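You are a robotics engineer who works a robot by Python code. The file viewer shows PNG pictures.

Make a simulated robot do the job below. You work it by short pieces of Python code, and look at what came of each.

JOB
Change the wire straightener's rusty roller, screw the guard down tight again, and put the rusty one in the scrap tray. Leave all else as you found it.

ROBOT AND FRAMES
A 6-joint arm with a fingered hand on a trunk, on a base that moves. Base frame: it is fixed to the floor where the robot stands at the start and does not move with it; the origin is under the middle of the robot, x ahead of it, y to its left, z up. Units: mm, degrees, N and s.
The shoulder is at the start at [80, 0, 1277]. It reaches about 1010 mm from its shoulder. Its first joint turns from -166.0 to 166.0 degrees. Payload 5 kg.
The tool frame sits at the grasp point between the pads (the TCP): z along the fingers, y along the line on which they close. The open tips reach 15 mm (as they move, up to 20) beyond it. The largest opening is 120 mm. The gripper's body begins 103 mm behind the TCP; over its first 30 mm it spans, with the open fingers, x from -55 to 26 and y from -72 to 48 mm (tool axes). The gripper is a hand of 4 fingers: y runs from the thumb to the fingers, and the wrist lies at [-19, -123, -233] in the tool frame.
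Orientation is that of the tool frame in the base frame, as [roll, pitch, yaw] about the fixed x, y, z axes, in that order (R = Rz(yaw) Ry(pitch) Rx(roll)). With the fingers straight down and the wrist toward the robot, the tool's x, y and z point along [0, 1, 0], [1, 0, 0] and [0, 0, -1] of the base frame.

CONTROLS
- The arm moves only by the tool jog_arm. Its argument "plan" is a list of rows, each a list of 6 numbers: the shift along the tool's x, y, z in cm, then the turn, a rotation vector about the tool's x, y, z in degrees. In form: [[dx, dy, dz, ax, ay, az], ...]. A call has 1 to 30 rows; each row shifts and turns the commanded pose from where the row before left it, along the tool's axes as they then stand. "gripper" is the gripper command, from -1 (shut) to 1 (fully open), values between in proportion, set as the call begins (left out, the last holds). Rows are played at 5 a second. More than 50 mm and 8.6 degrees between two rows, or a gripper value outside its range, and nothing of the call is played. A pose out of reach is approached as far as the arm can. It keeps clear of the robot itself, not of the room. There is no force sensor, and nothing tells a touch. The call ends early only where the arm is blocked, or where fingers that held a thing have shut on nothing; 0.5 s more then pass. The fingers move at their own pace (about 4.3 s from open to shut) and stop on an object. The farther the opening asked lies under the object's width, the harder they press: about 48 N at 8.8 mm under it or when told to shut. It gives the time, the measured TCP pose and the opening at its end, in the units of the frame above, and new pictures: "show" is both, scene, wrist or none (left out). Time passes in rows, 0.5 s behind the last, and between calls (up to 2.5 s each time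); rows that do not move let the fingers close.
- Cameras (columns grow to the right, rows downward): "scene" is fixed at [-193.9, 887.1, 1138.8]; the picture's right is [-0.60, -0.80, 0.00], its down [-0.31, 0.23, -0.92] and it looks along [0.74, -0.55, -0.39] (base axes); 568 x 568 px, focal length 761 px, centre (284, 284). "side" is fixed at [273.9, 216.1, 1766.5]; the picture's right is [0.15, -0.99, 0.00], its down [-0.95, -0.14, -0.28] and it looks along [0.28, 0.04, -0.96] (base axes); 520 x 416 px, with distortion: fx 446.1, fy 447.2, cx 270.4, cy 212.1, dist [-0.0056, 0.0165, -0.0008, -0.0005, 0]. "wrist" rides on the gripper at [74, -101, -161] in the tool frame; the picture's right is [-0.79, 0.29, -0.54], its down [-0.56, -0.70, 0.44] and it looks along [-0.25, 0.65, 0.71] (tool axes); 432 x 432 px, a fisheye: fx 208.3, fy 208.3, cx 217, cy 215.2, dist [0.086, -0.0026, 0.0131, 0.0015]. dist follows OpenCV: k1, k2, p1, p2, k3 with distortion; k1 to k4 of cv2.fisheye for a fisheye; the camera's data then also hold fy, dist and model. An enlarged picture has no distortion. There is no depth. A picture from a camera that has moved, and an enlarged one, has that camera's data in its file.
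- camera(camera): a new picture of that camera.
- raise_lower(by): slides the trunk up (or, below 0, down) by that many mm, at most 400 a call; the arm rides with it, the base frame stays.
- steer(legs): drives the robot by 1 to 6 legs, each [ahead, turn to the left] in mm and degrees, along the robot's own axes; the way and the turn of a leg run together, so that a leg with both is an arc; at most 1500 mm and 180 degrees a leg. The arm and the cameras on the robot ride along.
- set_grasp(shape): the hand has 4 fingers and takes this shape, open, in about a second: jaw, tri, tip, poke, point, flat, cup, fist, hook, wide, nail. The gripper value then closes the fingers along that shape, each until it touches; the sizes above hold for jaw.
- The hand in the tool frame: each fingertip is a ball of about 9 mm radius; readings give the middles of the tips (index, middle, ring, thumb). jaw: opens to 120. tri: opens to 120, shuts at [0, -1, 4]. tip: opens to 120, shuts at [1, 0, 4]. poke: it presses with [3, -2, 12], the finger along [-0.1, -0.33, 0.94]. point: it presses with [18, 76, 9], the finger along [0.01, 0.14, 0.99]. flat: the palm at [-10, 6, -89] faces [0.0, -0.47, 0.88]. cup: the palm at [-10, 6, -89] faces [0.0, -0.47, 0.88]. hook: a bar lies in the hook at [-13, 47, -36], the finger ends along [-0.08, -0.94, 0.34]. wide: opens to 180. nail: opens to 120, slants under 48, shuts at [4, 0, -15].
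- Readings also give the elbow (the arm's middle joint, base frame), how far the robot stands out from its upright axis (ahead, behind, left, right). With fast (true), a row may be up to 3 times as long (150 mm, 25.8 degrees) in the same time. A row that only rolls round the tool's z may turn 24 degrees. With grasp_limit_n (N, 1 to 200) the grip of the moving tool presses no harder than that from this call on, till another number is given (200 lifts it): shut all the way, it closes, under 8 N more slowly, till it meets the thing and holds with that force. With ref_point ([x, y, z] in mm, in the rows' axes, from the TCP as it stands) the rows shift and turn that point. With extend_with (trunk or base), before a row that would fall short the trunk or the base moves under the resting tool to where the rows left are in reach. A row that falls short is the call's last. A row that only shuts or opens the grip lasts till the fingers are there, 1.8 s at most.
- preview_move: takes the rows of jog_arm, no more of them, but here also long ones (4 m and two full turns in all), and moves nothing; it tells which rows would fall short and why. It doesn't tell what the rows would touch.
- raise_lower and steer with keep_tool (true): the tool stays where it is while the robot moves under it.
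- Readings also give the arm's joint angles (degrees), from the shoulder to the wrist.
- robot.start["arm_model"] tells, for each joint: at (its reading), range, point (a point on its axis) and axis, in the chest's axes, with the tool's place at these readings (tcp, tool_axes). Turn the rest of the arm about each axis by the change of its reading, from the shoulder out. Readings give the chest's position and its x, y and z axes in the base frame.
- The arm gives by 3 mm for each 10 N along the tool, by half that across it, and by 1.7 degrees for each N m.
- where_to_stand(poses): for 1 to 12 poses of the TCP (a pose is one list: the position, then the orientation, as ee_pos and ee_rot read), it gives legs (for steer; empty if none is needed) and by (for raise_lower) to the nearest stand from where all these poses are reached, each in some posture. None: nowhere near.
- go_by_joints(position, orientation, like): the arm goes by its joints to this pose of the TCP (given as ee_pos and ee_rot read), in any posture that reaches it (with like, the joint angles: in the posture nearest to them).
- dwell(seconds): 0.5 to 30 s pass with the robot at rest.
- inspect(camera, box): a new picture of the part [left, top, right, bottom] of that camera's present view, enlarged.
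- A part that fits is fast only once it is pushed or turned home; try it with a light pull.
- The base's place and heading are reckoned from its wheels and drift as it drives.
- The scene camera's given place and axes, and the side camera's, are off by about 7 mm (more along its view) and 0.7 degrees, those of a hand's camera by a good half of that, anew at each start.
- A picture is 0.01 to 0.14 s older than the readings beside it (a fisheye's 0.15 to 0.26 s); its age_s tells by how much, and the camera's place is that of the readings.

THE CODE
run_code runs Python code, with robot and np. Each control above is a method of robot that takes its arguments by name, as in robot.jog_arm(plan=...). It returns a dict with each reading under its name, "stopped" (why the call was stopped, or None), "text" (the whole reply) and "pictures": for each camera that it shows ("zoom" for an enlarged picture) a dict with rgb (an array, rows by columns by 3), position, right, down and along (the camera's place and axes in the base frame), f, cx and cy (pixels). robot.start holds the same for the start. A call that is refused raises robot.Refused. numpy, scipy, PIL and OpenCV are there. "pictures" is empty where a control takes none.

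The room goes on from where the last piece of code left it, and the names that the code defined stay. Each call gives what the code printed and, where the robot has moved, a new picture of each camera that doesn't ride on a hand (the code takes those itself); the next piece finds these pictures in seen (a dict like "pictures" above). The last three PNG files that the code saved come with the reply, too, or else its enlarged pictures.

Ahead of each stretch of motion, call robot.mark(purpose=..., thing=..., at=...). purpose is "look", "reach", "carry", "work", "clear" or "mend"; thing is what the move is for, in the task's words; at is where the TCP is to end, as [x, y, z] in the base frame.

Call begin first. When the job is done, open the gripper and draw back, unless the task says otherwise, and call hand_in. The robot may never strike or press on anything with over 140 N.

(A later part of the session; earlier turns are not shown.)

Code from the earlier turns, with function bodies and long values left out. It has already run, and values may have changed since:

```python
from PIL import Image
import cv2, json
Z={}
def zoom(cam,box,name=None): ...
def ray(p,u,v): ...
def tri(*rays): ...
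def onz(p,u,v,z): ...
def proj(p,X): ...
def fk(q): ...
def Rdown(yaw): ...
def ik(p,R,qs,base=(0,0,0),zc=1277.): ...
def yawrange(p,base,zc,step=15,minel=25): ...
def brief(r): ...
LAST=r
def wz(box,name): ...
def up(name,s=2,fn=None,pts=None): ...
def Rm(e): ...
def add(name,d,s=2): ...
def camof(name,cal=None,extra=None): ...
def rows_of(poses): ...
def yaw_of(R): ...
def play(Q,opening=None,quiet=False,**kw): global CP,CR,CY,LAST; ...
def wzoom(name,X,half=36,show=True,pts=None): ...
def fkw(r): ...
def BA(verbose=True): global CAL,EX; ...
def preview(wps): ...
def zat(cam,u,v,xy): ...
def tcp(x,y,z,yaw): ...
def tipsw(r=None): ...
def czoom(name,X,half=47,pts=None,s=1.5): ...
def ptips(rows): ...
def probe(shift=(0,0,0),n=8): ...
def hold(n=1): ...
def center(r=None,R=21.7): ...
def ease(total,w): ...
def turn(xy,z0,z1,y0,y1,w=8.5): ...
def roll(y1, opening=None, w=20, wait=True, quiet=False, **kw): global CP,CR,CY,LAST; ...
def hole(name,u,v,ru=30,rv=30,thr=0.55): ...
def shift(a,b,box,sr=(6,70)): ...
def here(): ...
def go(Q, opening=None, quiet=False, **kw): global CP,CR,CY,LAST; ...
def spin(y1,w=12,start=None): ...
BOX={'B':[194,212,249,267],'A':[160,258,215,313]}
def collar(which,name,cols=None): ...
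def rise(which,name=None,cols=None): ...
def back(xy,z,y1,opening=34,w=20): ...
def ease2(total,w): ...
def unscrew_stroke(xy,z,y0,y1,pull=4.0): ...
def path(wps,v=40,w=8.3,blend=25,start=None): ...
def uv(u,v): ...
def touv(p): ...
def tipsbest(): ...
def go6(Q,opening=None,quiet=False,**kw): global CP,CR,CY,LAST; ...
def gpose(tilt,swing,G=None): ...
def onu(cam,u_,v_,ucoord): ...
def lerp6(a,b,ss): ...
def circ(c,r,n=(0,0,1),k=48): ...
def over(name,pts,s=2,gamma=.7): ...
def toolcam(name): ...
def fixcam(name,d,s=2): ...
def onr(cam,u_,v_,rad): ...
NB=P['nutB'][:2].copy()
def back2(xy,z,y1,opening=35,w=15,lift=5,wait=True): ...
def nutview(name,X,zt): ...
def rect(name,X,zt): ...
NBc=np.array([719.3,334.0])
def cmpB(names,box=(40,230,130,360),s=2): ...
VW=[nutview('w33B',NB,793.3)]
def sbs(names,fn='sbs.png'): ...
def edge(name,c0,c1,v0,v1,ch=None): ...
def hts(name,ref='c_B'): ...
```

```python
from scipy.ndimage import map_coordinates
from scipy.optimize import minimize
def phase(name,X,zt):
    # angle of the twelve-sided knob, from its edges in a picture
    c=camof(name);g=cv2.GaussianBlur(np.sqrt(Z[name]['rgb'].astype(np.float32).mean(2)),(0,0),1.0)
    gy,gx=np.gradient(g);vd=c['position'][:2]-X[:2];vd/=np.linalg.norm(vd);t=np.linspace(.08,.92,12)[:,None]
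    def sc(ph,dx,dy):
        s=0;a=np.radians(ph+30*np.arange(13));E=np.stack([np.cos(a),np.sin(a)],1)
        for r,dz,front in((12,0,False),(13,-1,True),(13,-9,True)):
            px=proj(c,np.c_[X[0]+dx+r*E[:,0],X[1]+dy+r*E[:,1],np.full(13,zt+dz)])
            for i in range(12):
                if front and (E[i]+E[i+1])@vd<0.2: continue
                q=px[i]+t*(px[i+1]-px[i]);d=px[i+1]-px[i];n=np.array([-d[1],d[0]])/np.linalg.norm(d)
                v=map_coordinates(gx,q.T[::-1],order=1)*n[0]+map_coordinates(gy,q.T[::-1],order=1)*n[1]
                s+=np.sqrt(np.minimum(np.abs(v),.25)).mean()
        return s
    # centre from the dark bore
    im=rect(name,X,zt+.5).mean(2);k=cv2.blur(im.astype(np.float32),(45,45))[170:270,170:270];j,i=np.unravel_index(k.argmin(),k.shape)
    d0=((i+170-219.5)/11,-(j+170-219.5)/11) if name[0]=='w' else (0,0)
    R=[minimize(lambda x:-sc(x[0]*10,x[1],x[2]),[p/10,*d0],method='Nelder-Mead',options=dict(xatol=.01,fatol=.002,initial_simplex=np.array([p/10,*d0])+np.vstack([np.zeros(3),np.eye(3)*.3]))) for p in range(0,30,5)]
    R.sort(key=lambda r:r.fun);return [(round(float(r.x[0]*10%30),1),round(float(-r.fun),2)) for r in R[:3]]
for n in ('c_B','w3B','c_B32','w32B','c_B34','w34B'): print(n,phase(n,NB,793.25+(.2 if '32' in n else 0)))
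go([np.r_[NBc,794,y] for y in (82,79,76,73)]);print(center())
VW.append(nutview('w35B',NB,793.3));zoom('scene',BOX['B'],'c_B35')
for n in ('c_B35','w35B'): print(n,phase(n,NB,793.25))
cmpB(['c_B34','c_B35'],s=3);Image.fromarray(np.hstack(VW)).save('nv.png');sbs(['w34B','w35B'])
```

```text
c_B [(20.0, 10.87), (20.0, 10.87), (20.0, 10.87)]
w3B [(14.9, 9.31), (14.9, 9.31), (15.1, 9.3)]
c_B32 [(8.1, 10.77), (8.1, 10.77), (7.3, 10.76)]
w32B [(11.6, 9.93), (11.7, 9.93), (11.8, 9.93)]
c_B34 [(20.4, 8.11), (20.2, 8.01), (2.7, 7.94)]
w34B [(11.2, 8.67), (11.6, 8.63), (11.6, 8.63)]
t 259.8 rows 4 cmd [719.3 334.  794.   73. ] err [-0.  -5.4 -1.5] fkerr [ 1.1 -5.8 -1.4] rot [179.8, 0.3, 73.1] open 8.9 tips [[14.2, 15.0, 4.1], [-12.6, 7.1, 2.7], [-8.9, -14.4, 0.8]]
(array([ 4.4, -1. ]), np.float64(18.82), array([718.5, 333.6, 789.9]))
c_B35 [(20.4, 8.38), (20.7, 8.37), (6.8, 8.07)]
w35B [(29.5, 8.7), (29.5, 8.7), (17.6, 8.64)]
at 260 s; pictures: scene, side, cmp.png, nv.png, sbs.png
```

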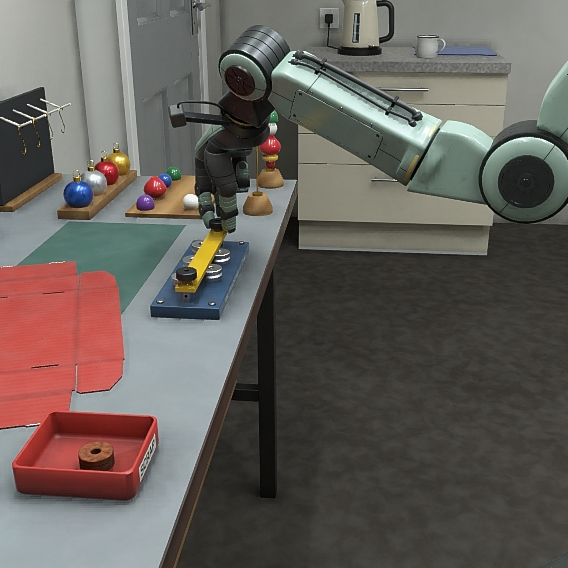

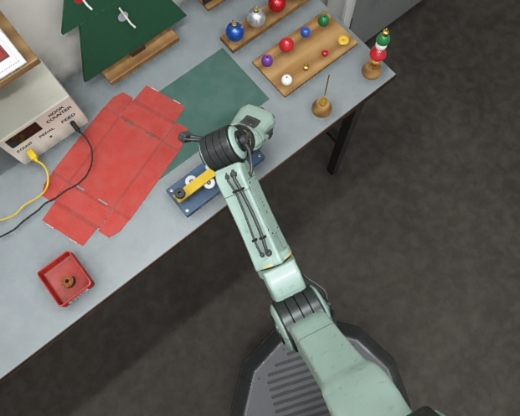

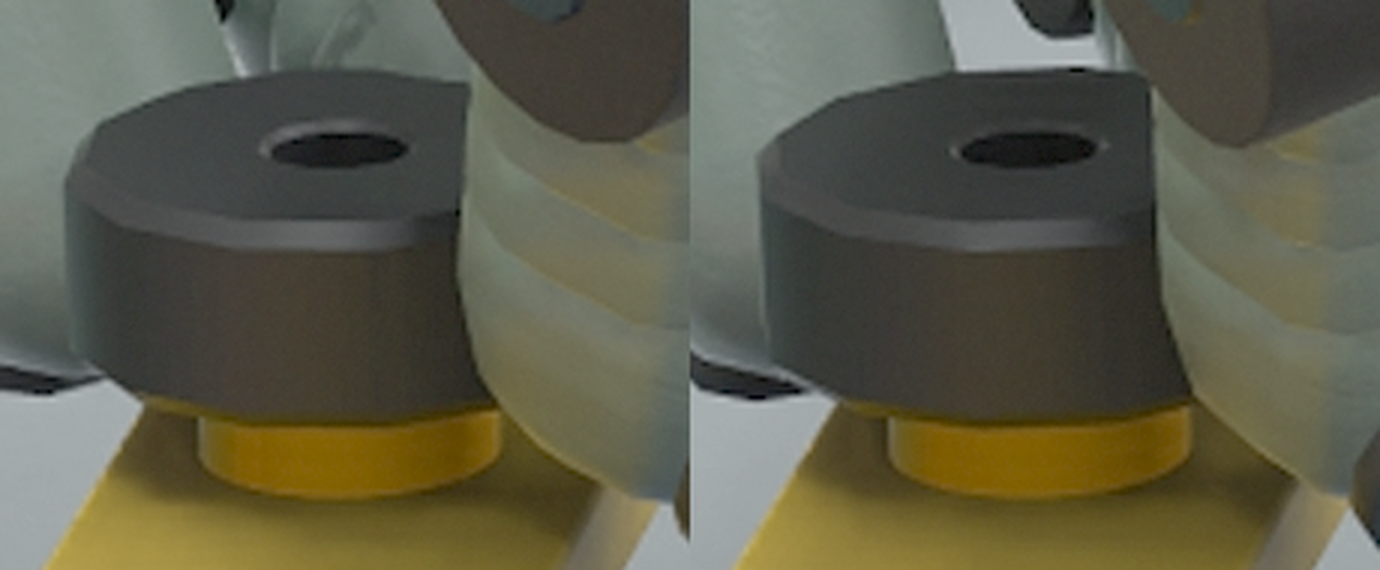

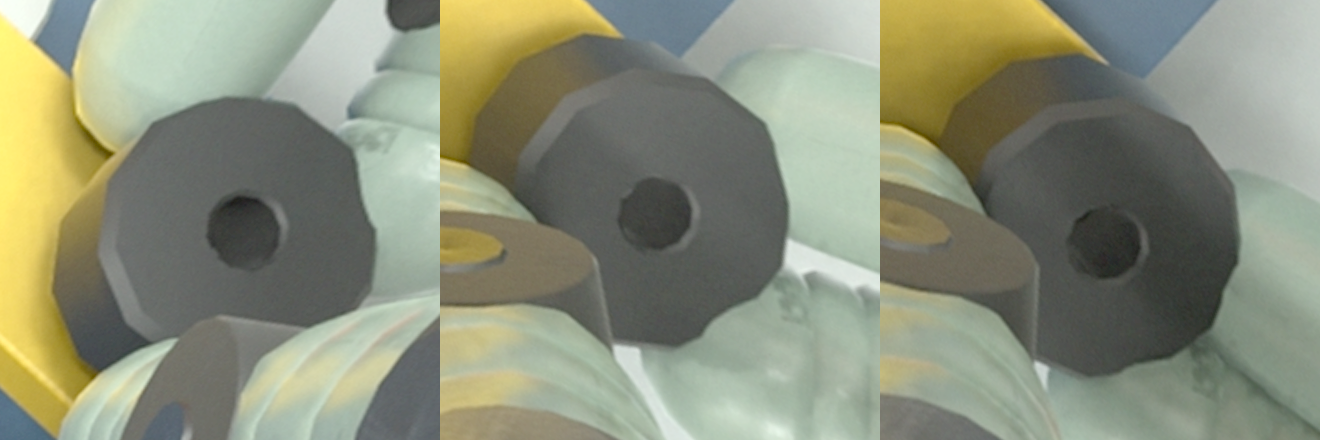

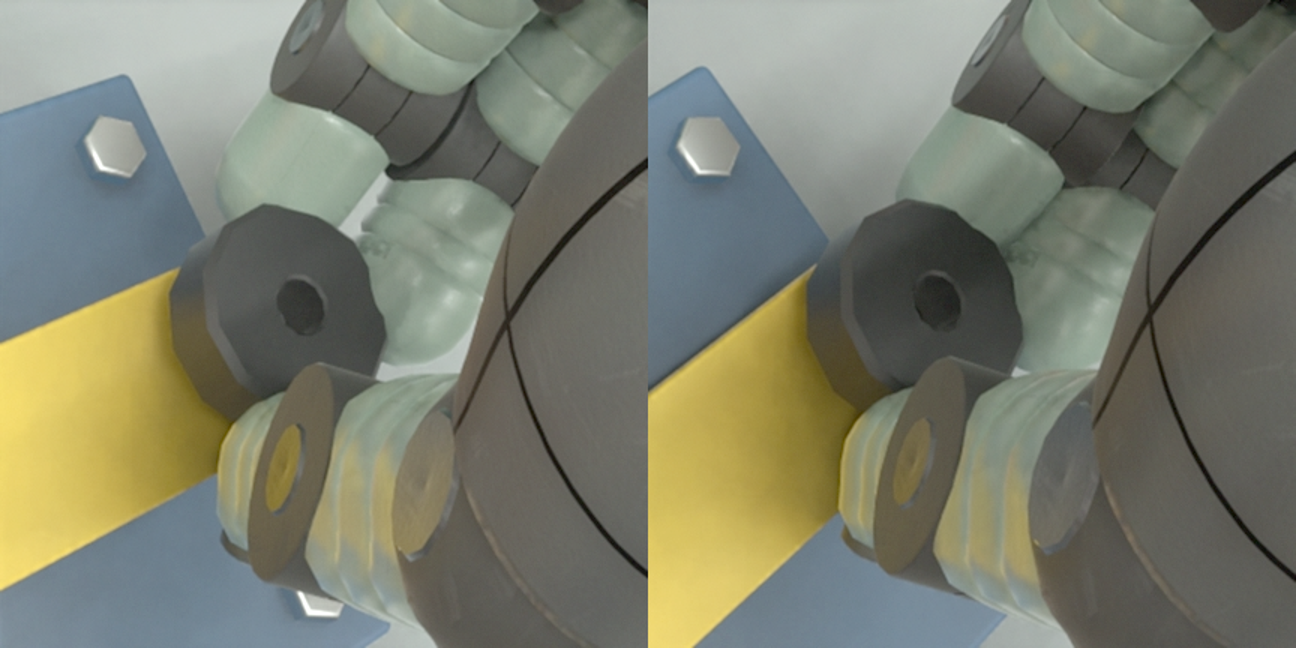

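```python
print('B35',hts('c_B35'))
robot.mark(purpose="mend",thing="guard's right thumb nut (grip anew)",at=[*map(float,NBc),794.])
REF=np.array([-0.9,1.2,0]);NBc=np.array([719.2,334.2])
back2(NBc,794.2,150,lift=5)
zoom('scene',BOX['B'],'c_B36');print('B36',hts('c_B36'))
VW=[rect('w3B',NB,793.3),rect('w35B',NB,793.3),nutview('w36B',NB,793.3)]
cmpB(['c_B','c_B35','c_B36'],s=2.2);Image.fromarray(np.hstack(VW)).save('nv.png')
```

```text
B35 [np.float64(-0.047), np.float64(0.026), np.float64(0.059)]
back err [ 1.5 -0.4 -1. ]
B36 [np.float64(0.043), np.float64(0.14), np.float64(0.099)]
at 263 s; pictures: scene, side, cmp.png, nv.png
```

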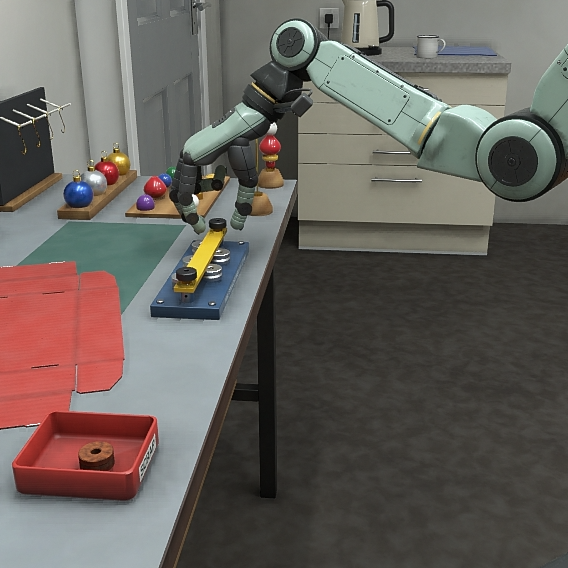

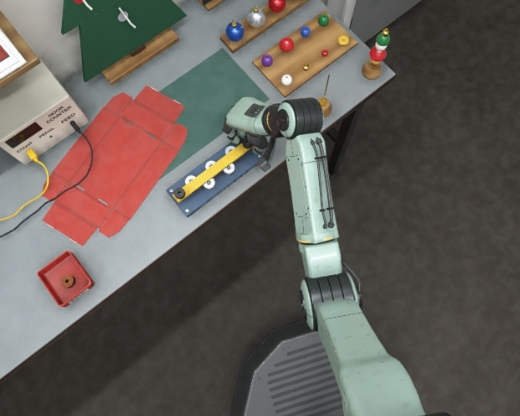

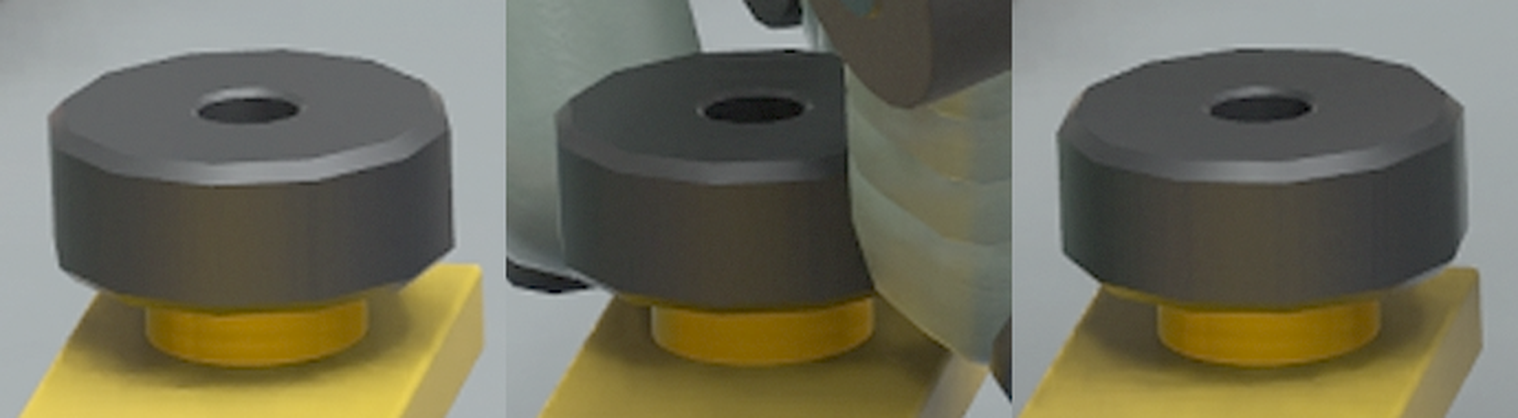

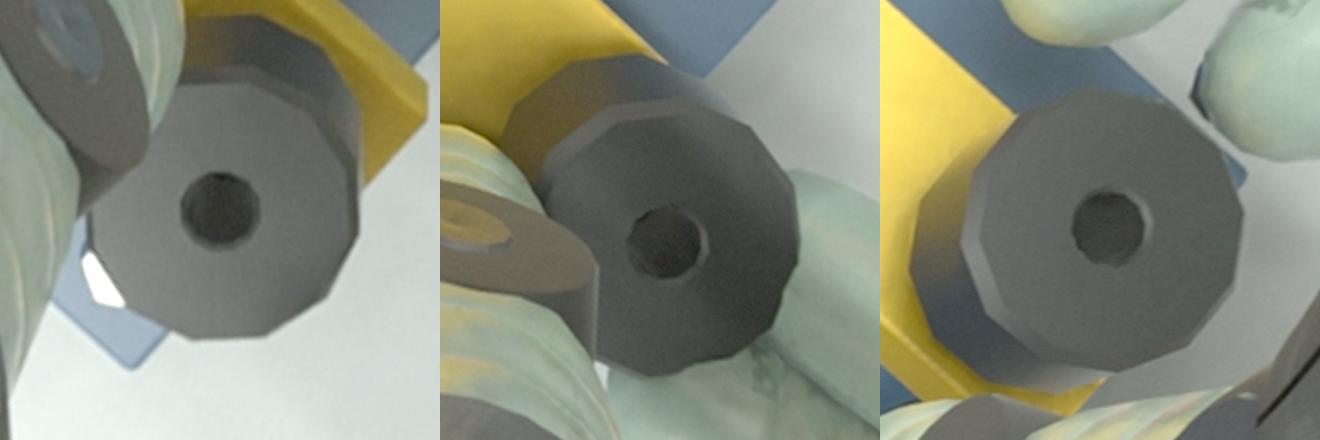

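```python
robot.mark(purpose="work",thing="guard's right thumb nut (tighten)",at=[*map(float,NBc),794.])
go([here()]+spin(105,7),opening=6,grasp_limit_n=22);print(center())
zoom('scene',BOX['B'],'c_B37');print('B37',hts('c_B37'))
VW.append(nutview('w37B',NB,793.3))
cmpB(['c_B','c_B36','c_B37'],s=2.2);Image.fromarray(np.hstack(VW[-2:])).save('nv.png');sbs(['w37B'])
```

```text
t 266.0 rows 9 cmd [719.2 334.2 794.2 105. ] err [-0.4  0.5 -2.4] fkerr [-0.1  0.1 -1.8] rot [179.8, -0.3, 105.4] open 17.7 tips [[11.6, 14.7, 4.0], [-12.5, 21.0, 6.7], [-2.9, -18.6, 3.7]]
(array([-4.6,  1.9]), np.float64(20.62), array([720.5, 331.4, 787. ]))
B37 [np.float64(-0.037), np.float64(0.01), np.float64(0.01)]
at 266 s; pictures: scene, side, cmp.png, nv.png, sbs.png
```

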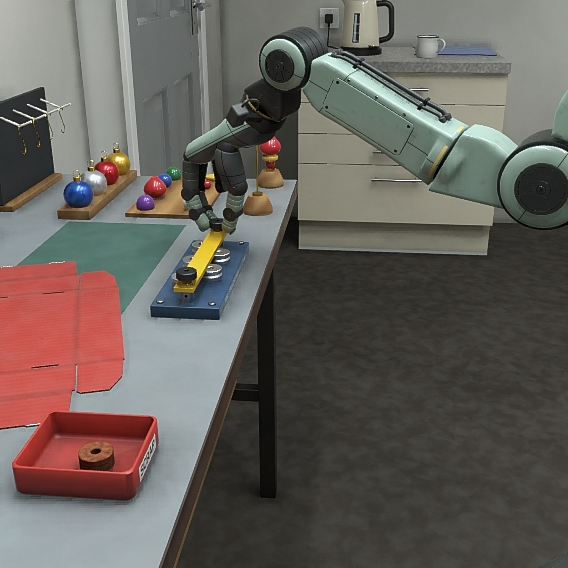

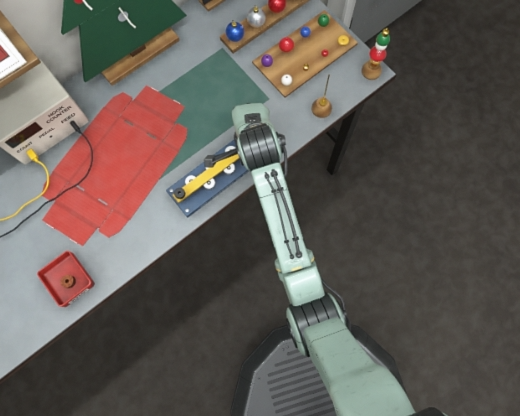

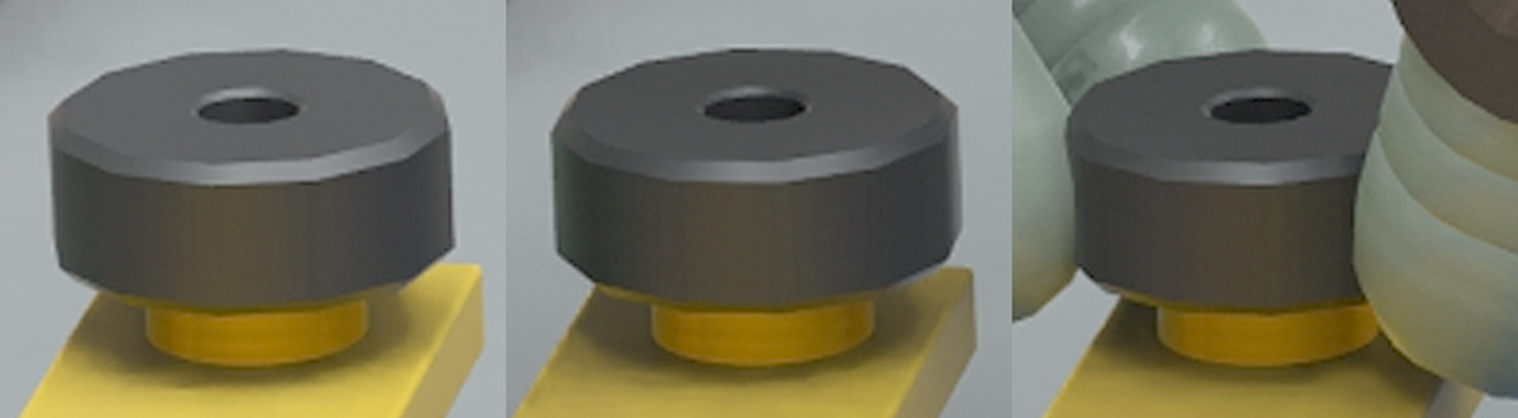

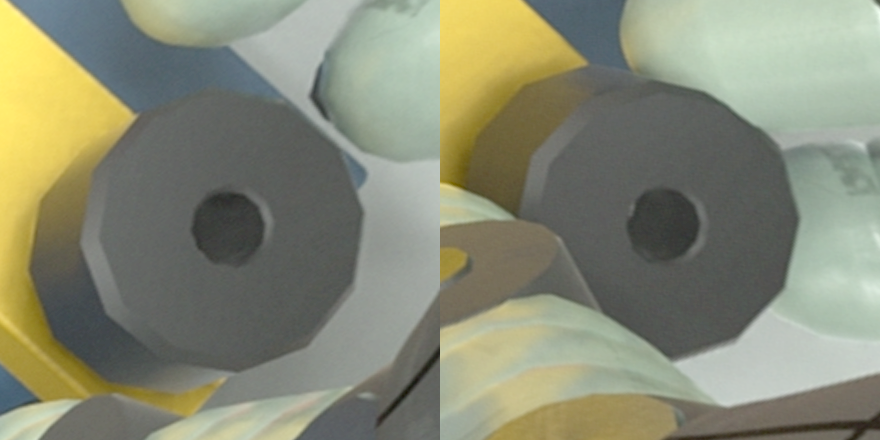

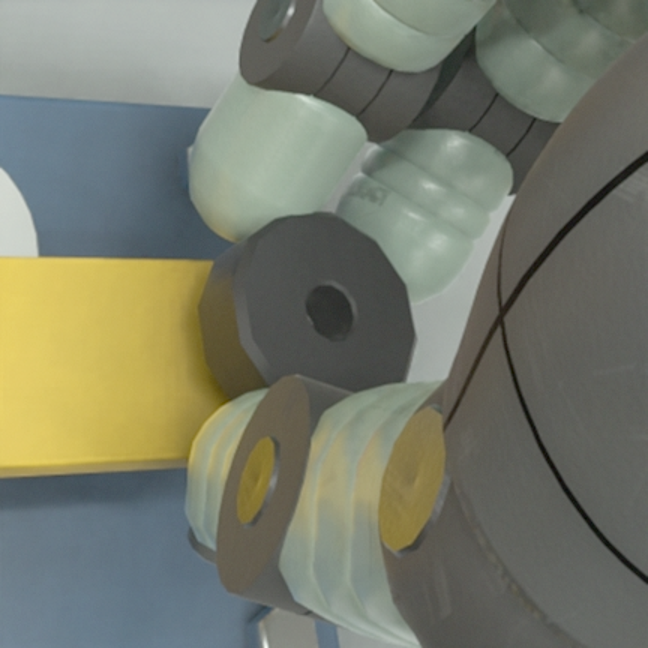

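```python
go([np.r_[NBc,794.2,y] for y in (102,99,96,93)]);print(center())
zoom('scene',BOX['B'],'c_B38');print('B38',hts('c_B38'))
VW.append(nutview('w38B',NB,793.3))
cmpB(['c_B34','c_B37','c_B38'],s=2.2);Image.fromarray(np.hstack(VW[-2:])).resize((1320,660)).save('nv.png');sbs(['w37B','w38B'])
```

```text
t 267.3 rows 4 cmd [719.2 334.2 794.2  93. ] err [-0.2 -2.  -2.3] fkerr [-0.1 -3.8 -1.6] rot [179.7, 0.3, 92.9] open 17.6 tips [[10.6, 16.5, 4.4], [-12.2, 17.0, 3.9], [0.5, -19.1, 2.8]]
(array([-1.2,  0.6]), np.float64(19.77), array([718.5, 331.9, 788.2]))
B38 [np.float64(0.0), np.float64(-0.017), np.float64(-0.028)]
at 267 s; pictures: scene, side, cmp.png, nv.png, sbs.png
```

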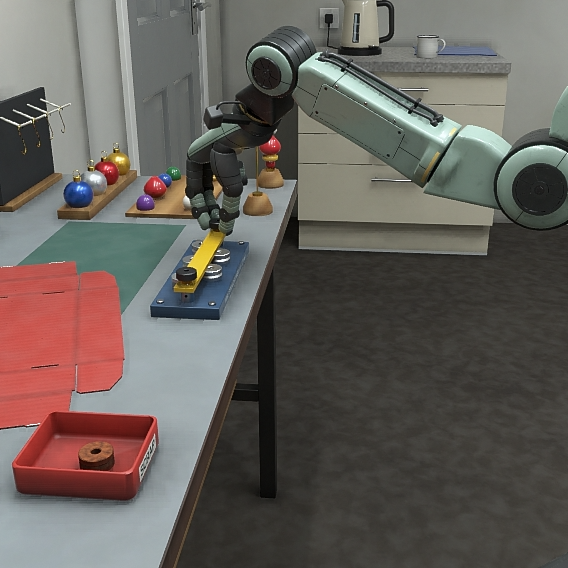

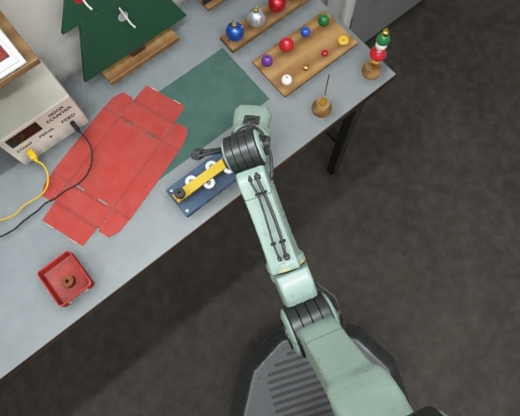

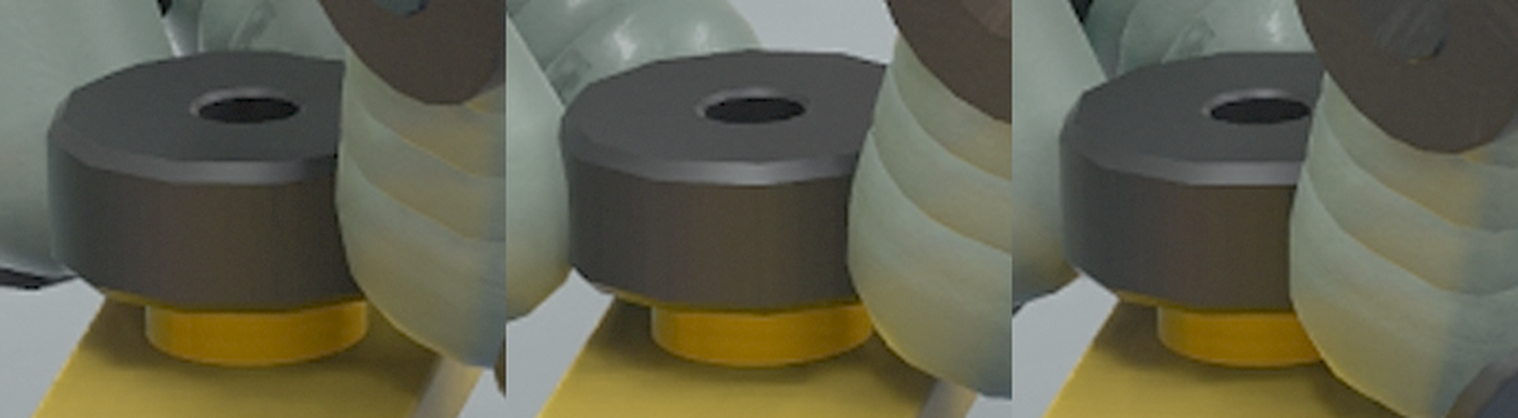

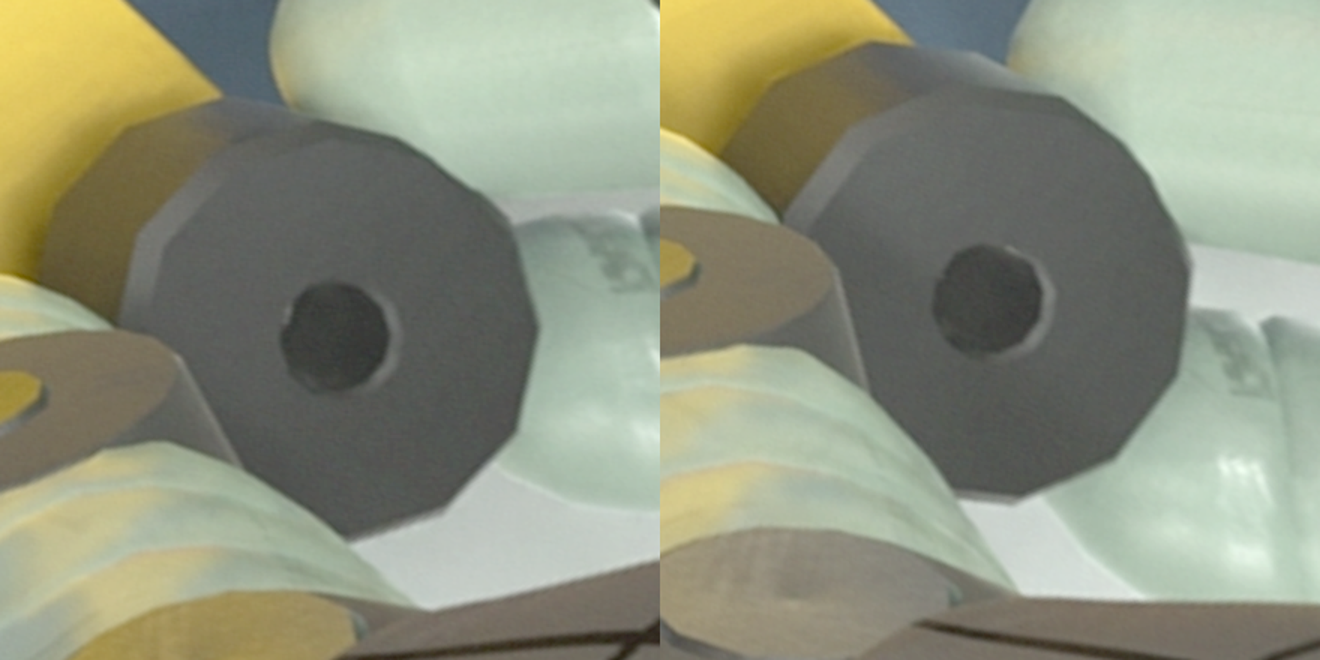

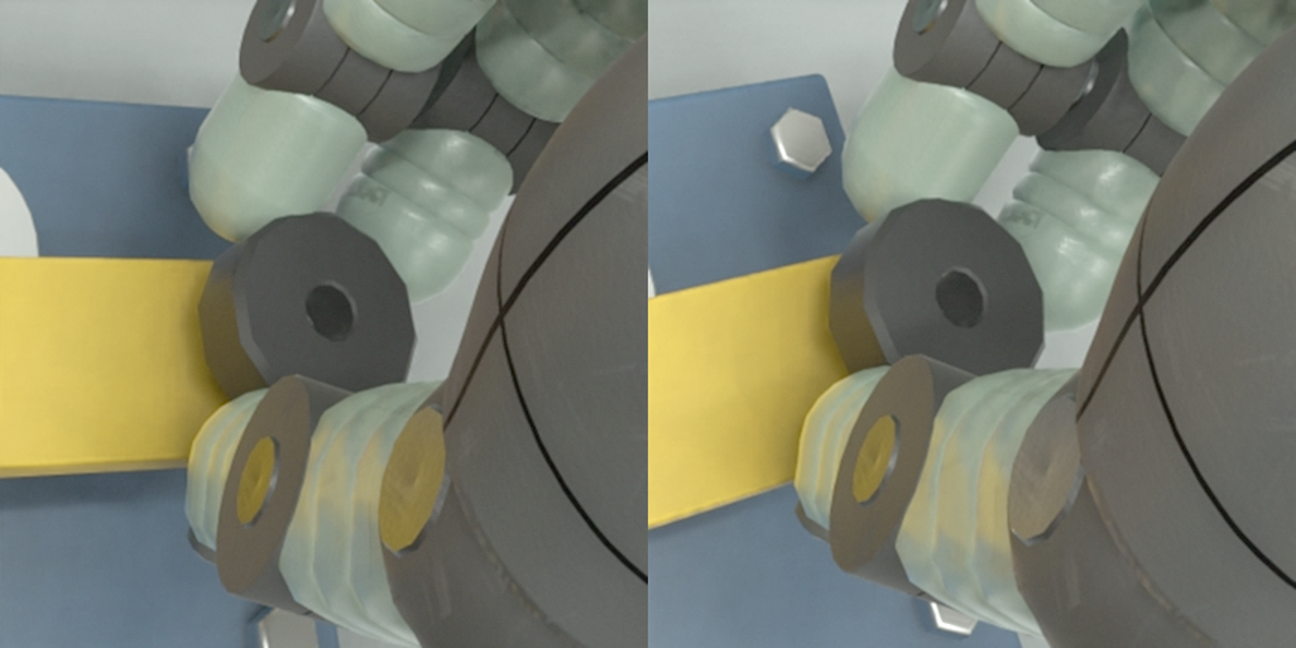

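```python
go([np.r_[NBc,794.2,y] for y in (90,86,82,78)]);print(center())
zoom('scene',BOX['B'],'c_B39')
VW.append(nutview('w39B',NB,793.3))
cmpB(['c_B37','c_B38','c_B39'],s=2.2);Image.fromarray(np.hstack(VW[-2:])).resize((1320,660)).save('nv.png');sbs(['w38B','w39B'])
```

```text
t 268.6 rows 4 cmd [719.2 334.2 794.2  78. ] err [ 0.3 -0.8 -2.6] fkerr [-0.4  0.2 -2.3] rot [179.7, 0.1, 78.5] open 17.0 tips [[11.8, 16.4, 5.0], [-11.3, 17.9, 3.9], [-4.8, -18.3, 3.2]]
(array([-0.8,  1.1]), np.float64(19.81), array([719.4, 333.5, 787.6]))
at 269 s; pictures: scene, side, cmp.png, nv.png, sbs.png
```

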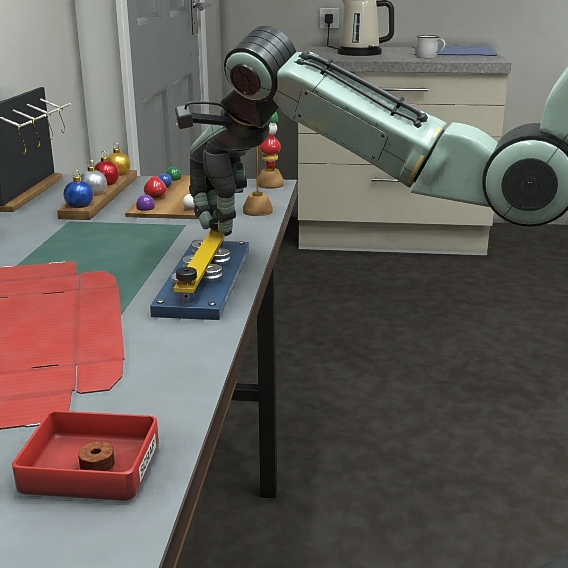

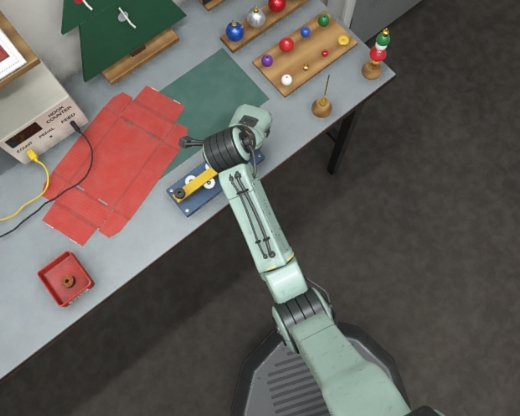

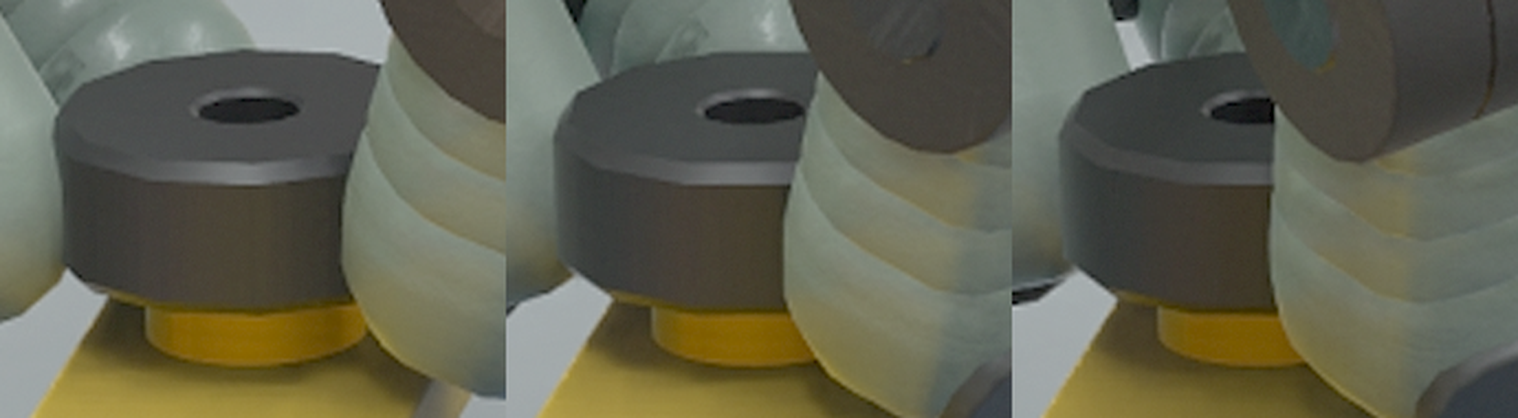

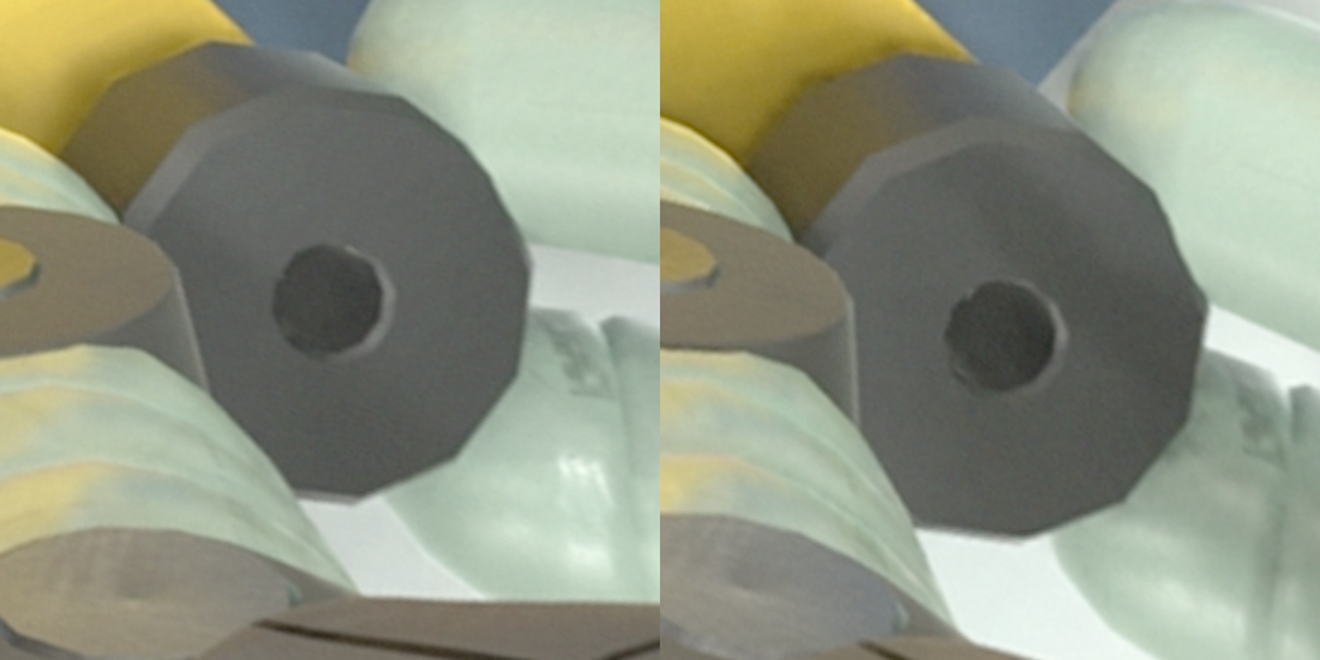

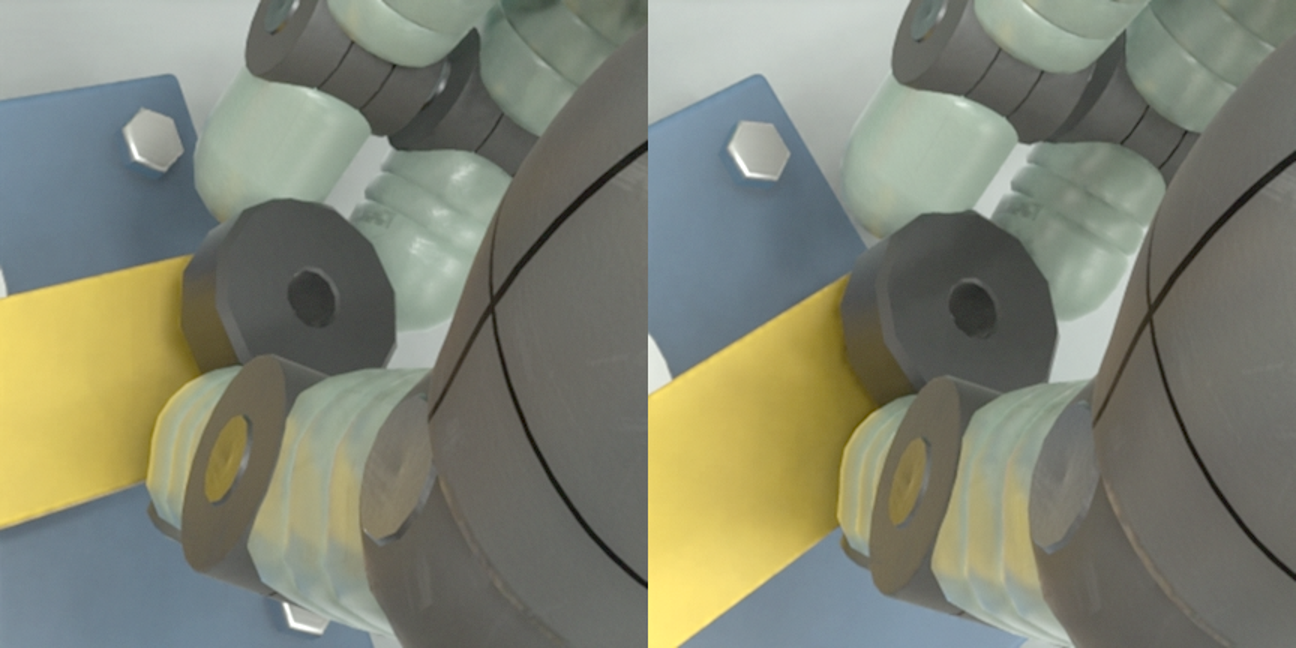

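```python
go([np.r_[NBc,794.2,y] for y in (75,72,69,66)],opening=6,grasp_limit_n=27);print(center(),fkw(LAST)[1])
zoom('scene',BOX['B'],'c_B40')
VW.append(nutview('w40B',NB,793.3))
cmpB(['c_B38','c_B39','c_B40'],s=2.2);Image.fromarray(np.hstack(VW[-2:])).resize((1320,660)).save('nv.png');sbs(['w39B','w40B'])
```

```text
t 269.9 rows 4 cmd [719.2 334.2 794.2  66. ] err [ 0.3 -2.  -3.1] fkerr [-0.6 -0.5 -2.8] rot [-180.0, 0.2, 67.1] open 13.8 tips [[11.4, 15.3, 4.4], [-11.9, 14.9, 2.6], [-7.4, -18.0, 3.2]]
(array([ 0. , -0.2]), np.float64(19.26), array([718.6, 333.6, 787.7])) [-179.9    0.4   67.1]
at 270 s; pictures: scene, side, cmp.png, nv.png, sbs.png
```

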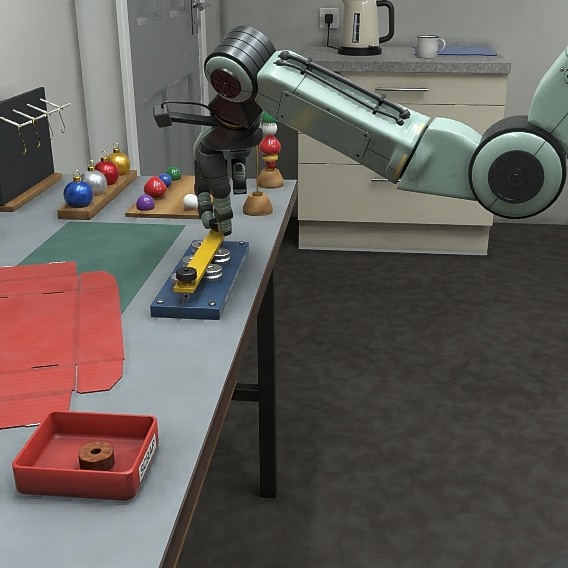

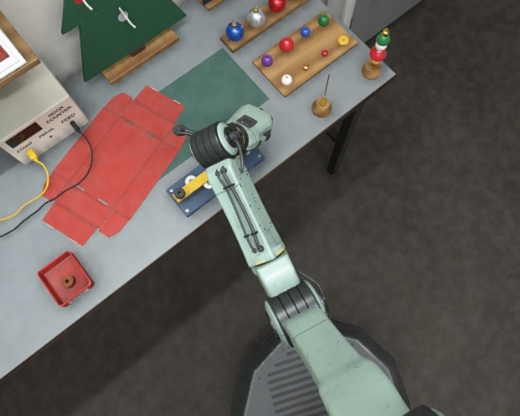

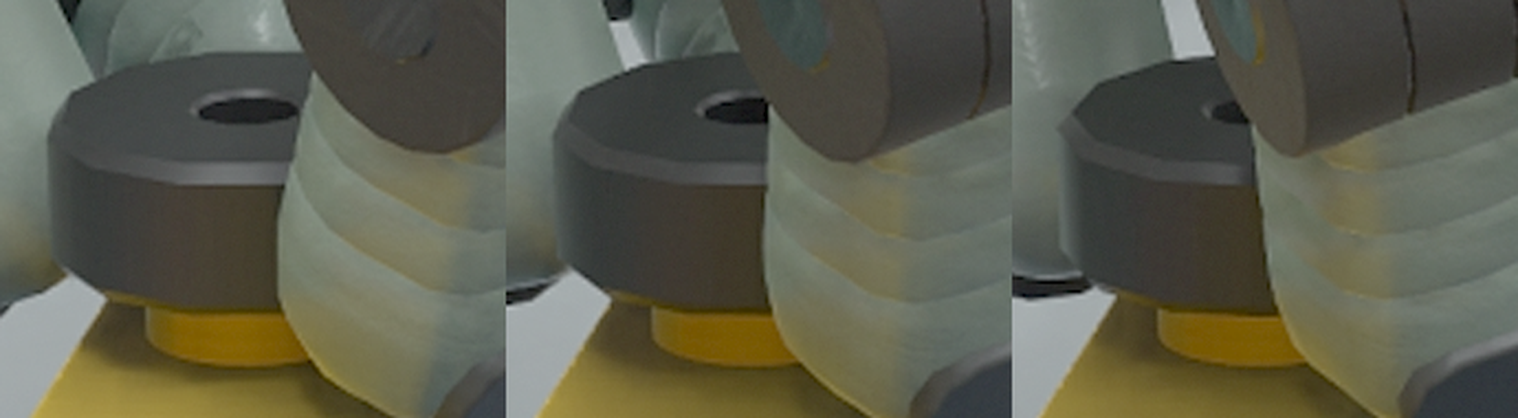

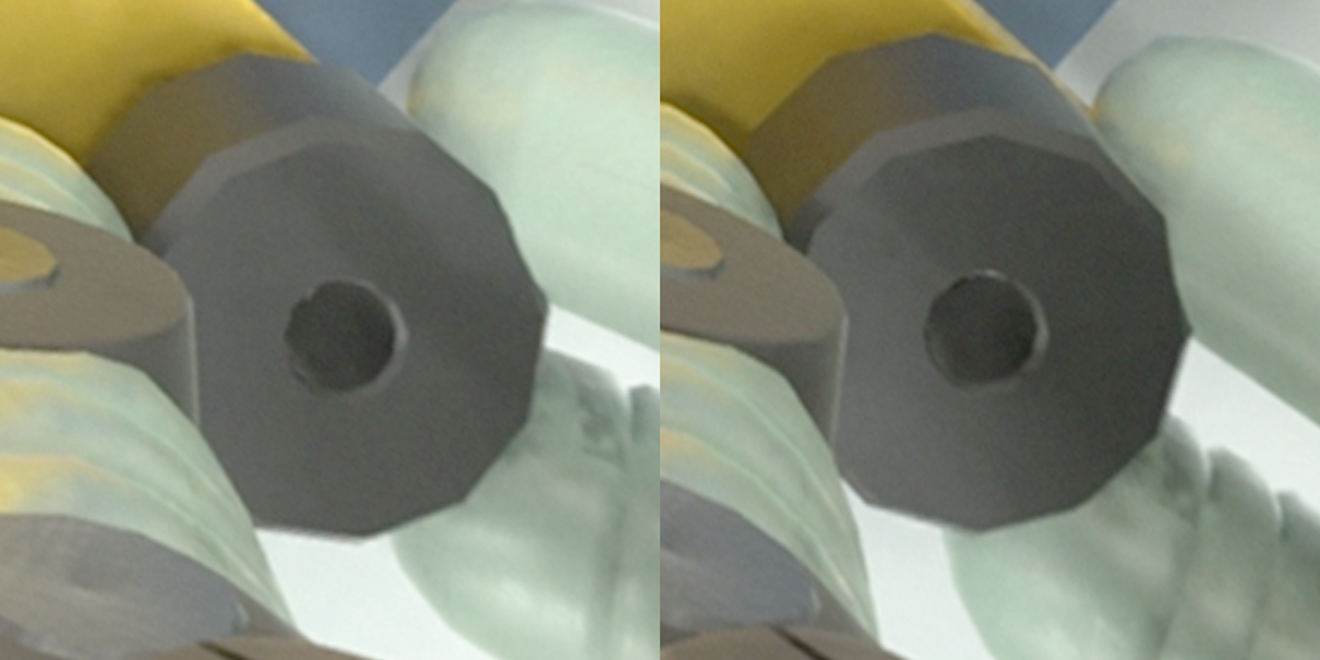

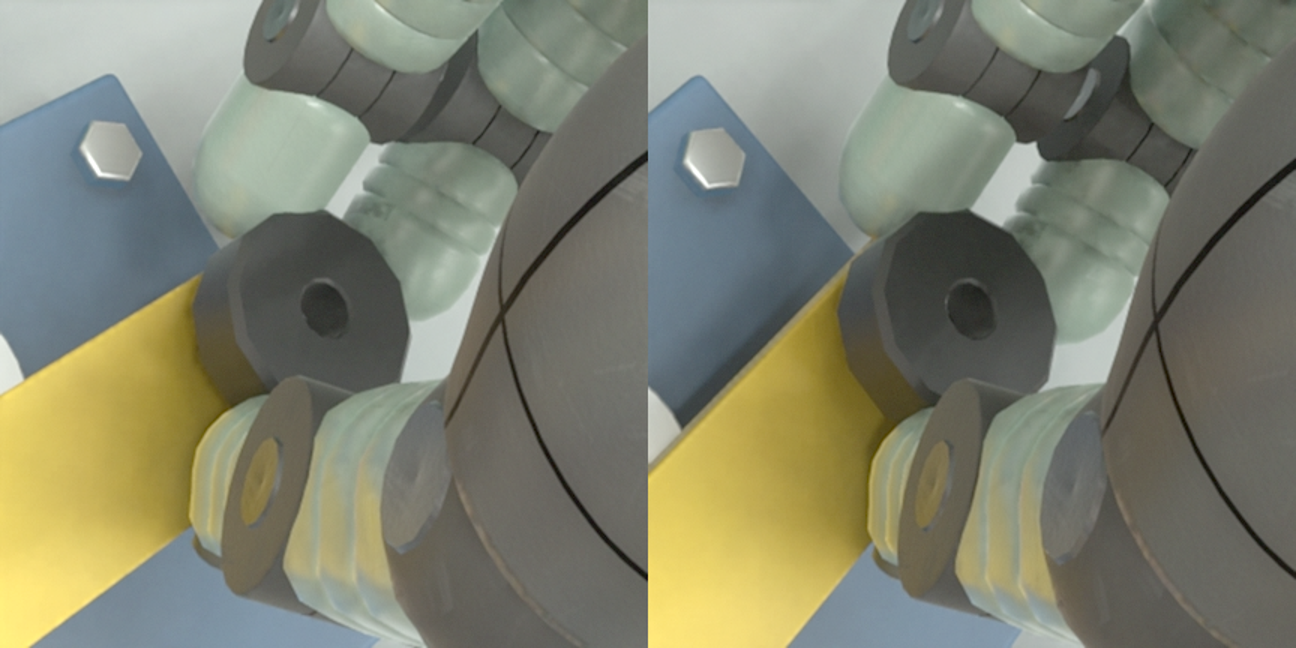

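```python
go([np.r_[NBc,794.2,y] for y in (63.5,60.5,58)]);print(center(),fkw(LAST)[1])
zoom('scene',BOX['B'],'c_B41')
VW.append(nutview('w41B',NB,793.3))
cmpB(['c_B39','c_B40','c_B41'],s=2.2);Image.fromarray(np.hstack(VW[-2:])).resize((1320,660)).save('nv.png');sbs(['w40B','w41B'])
```

```text
t 270.8 rows 3 cmd [719.2 334.2 794.2  58. ] err [ 0.2 -2.  -3.4] fkerr [ 0.2 -0.9 -2.8] rot [179.6, 0.3, 59.7] open 13.2 tips [[12.9, 14.1, 3.7], [-11.9, 14.9, 2.6], [-10.0, -17.2, 2.7]]
(array([ 0. , -0.5]), np.float64(19.47), array([718.5, 333.8, 787.8])) [179.5   0.3  59.7]
at 271 s; pictures: scene, side, cmp.png, nv.png, sbs.png
```

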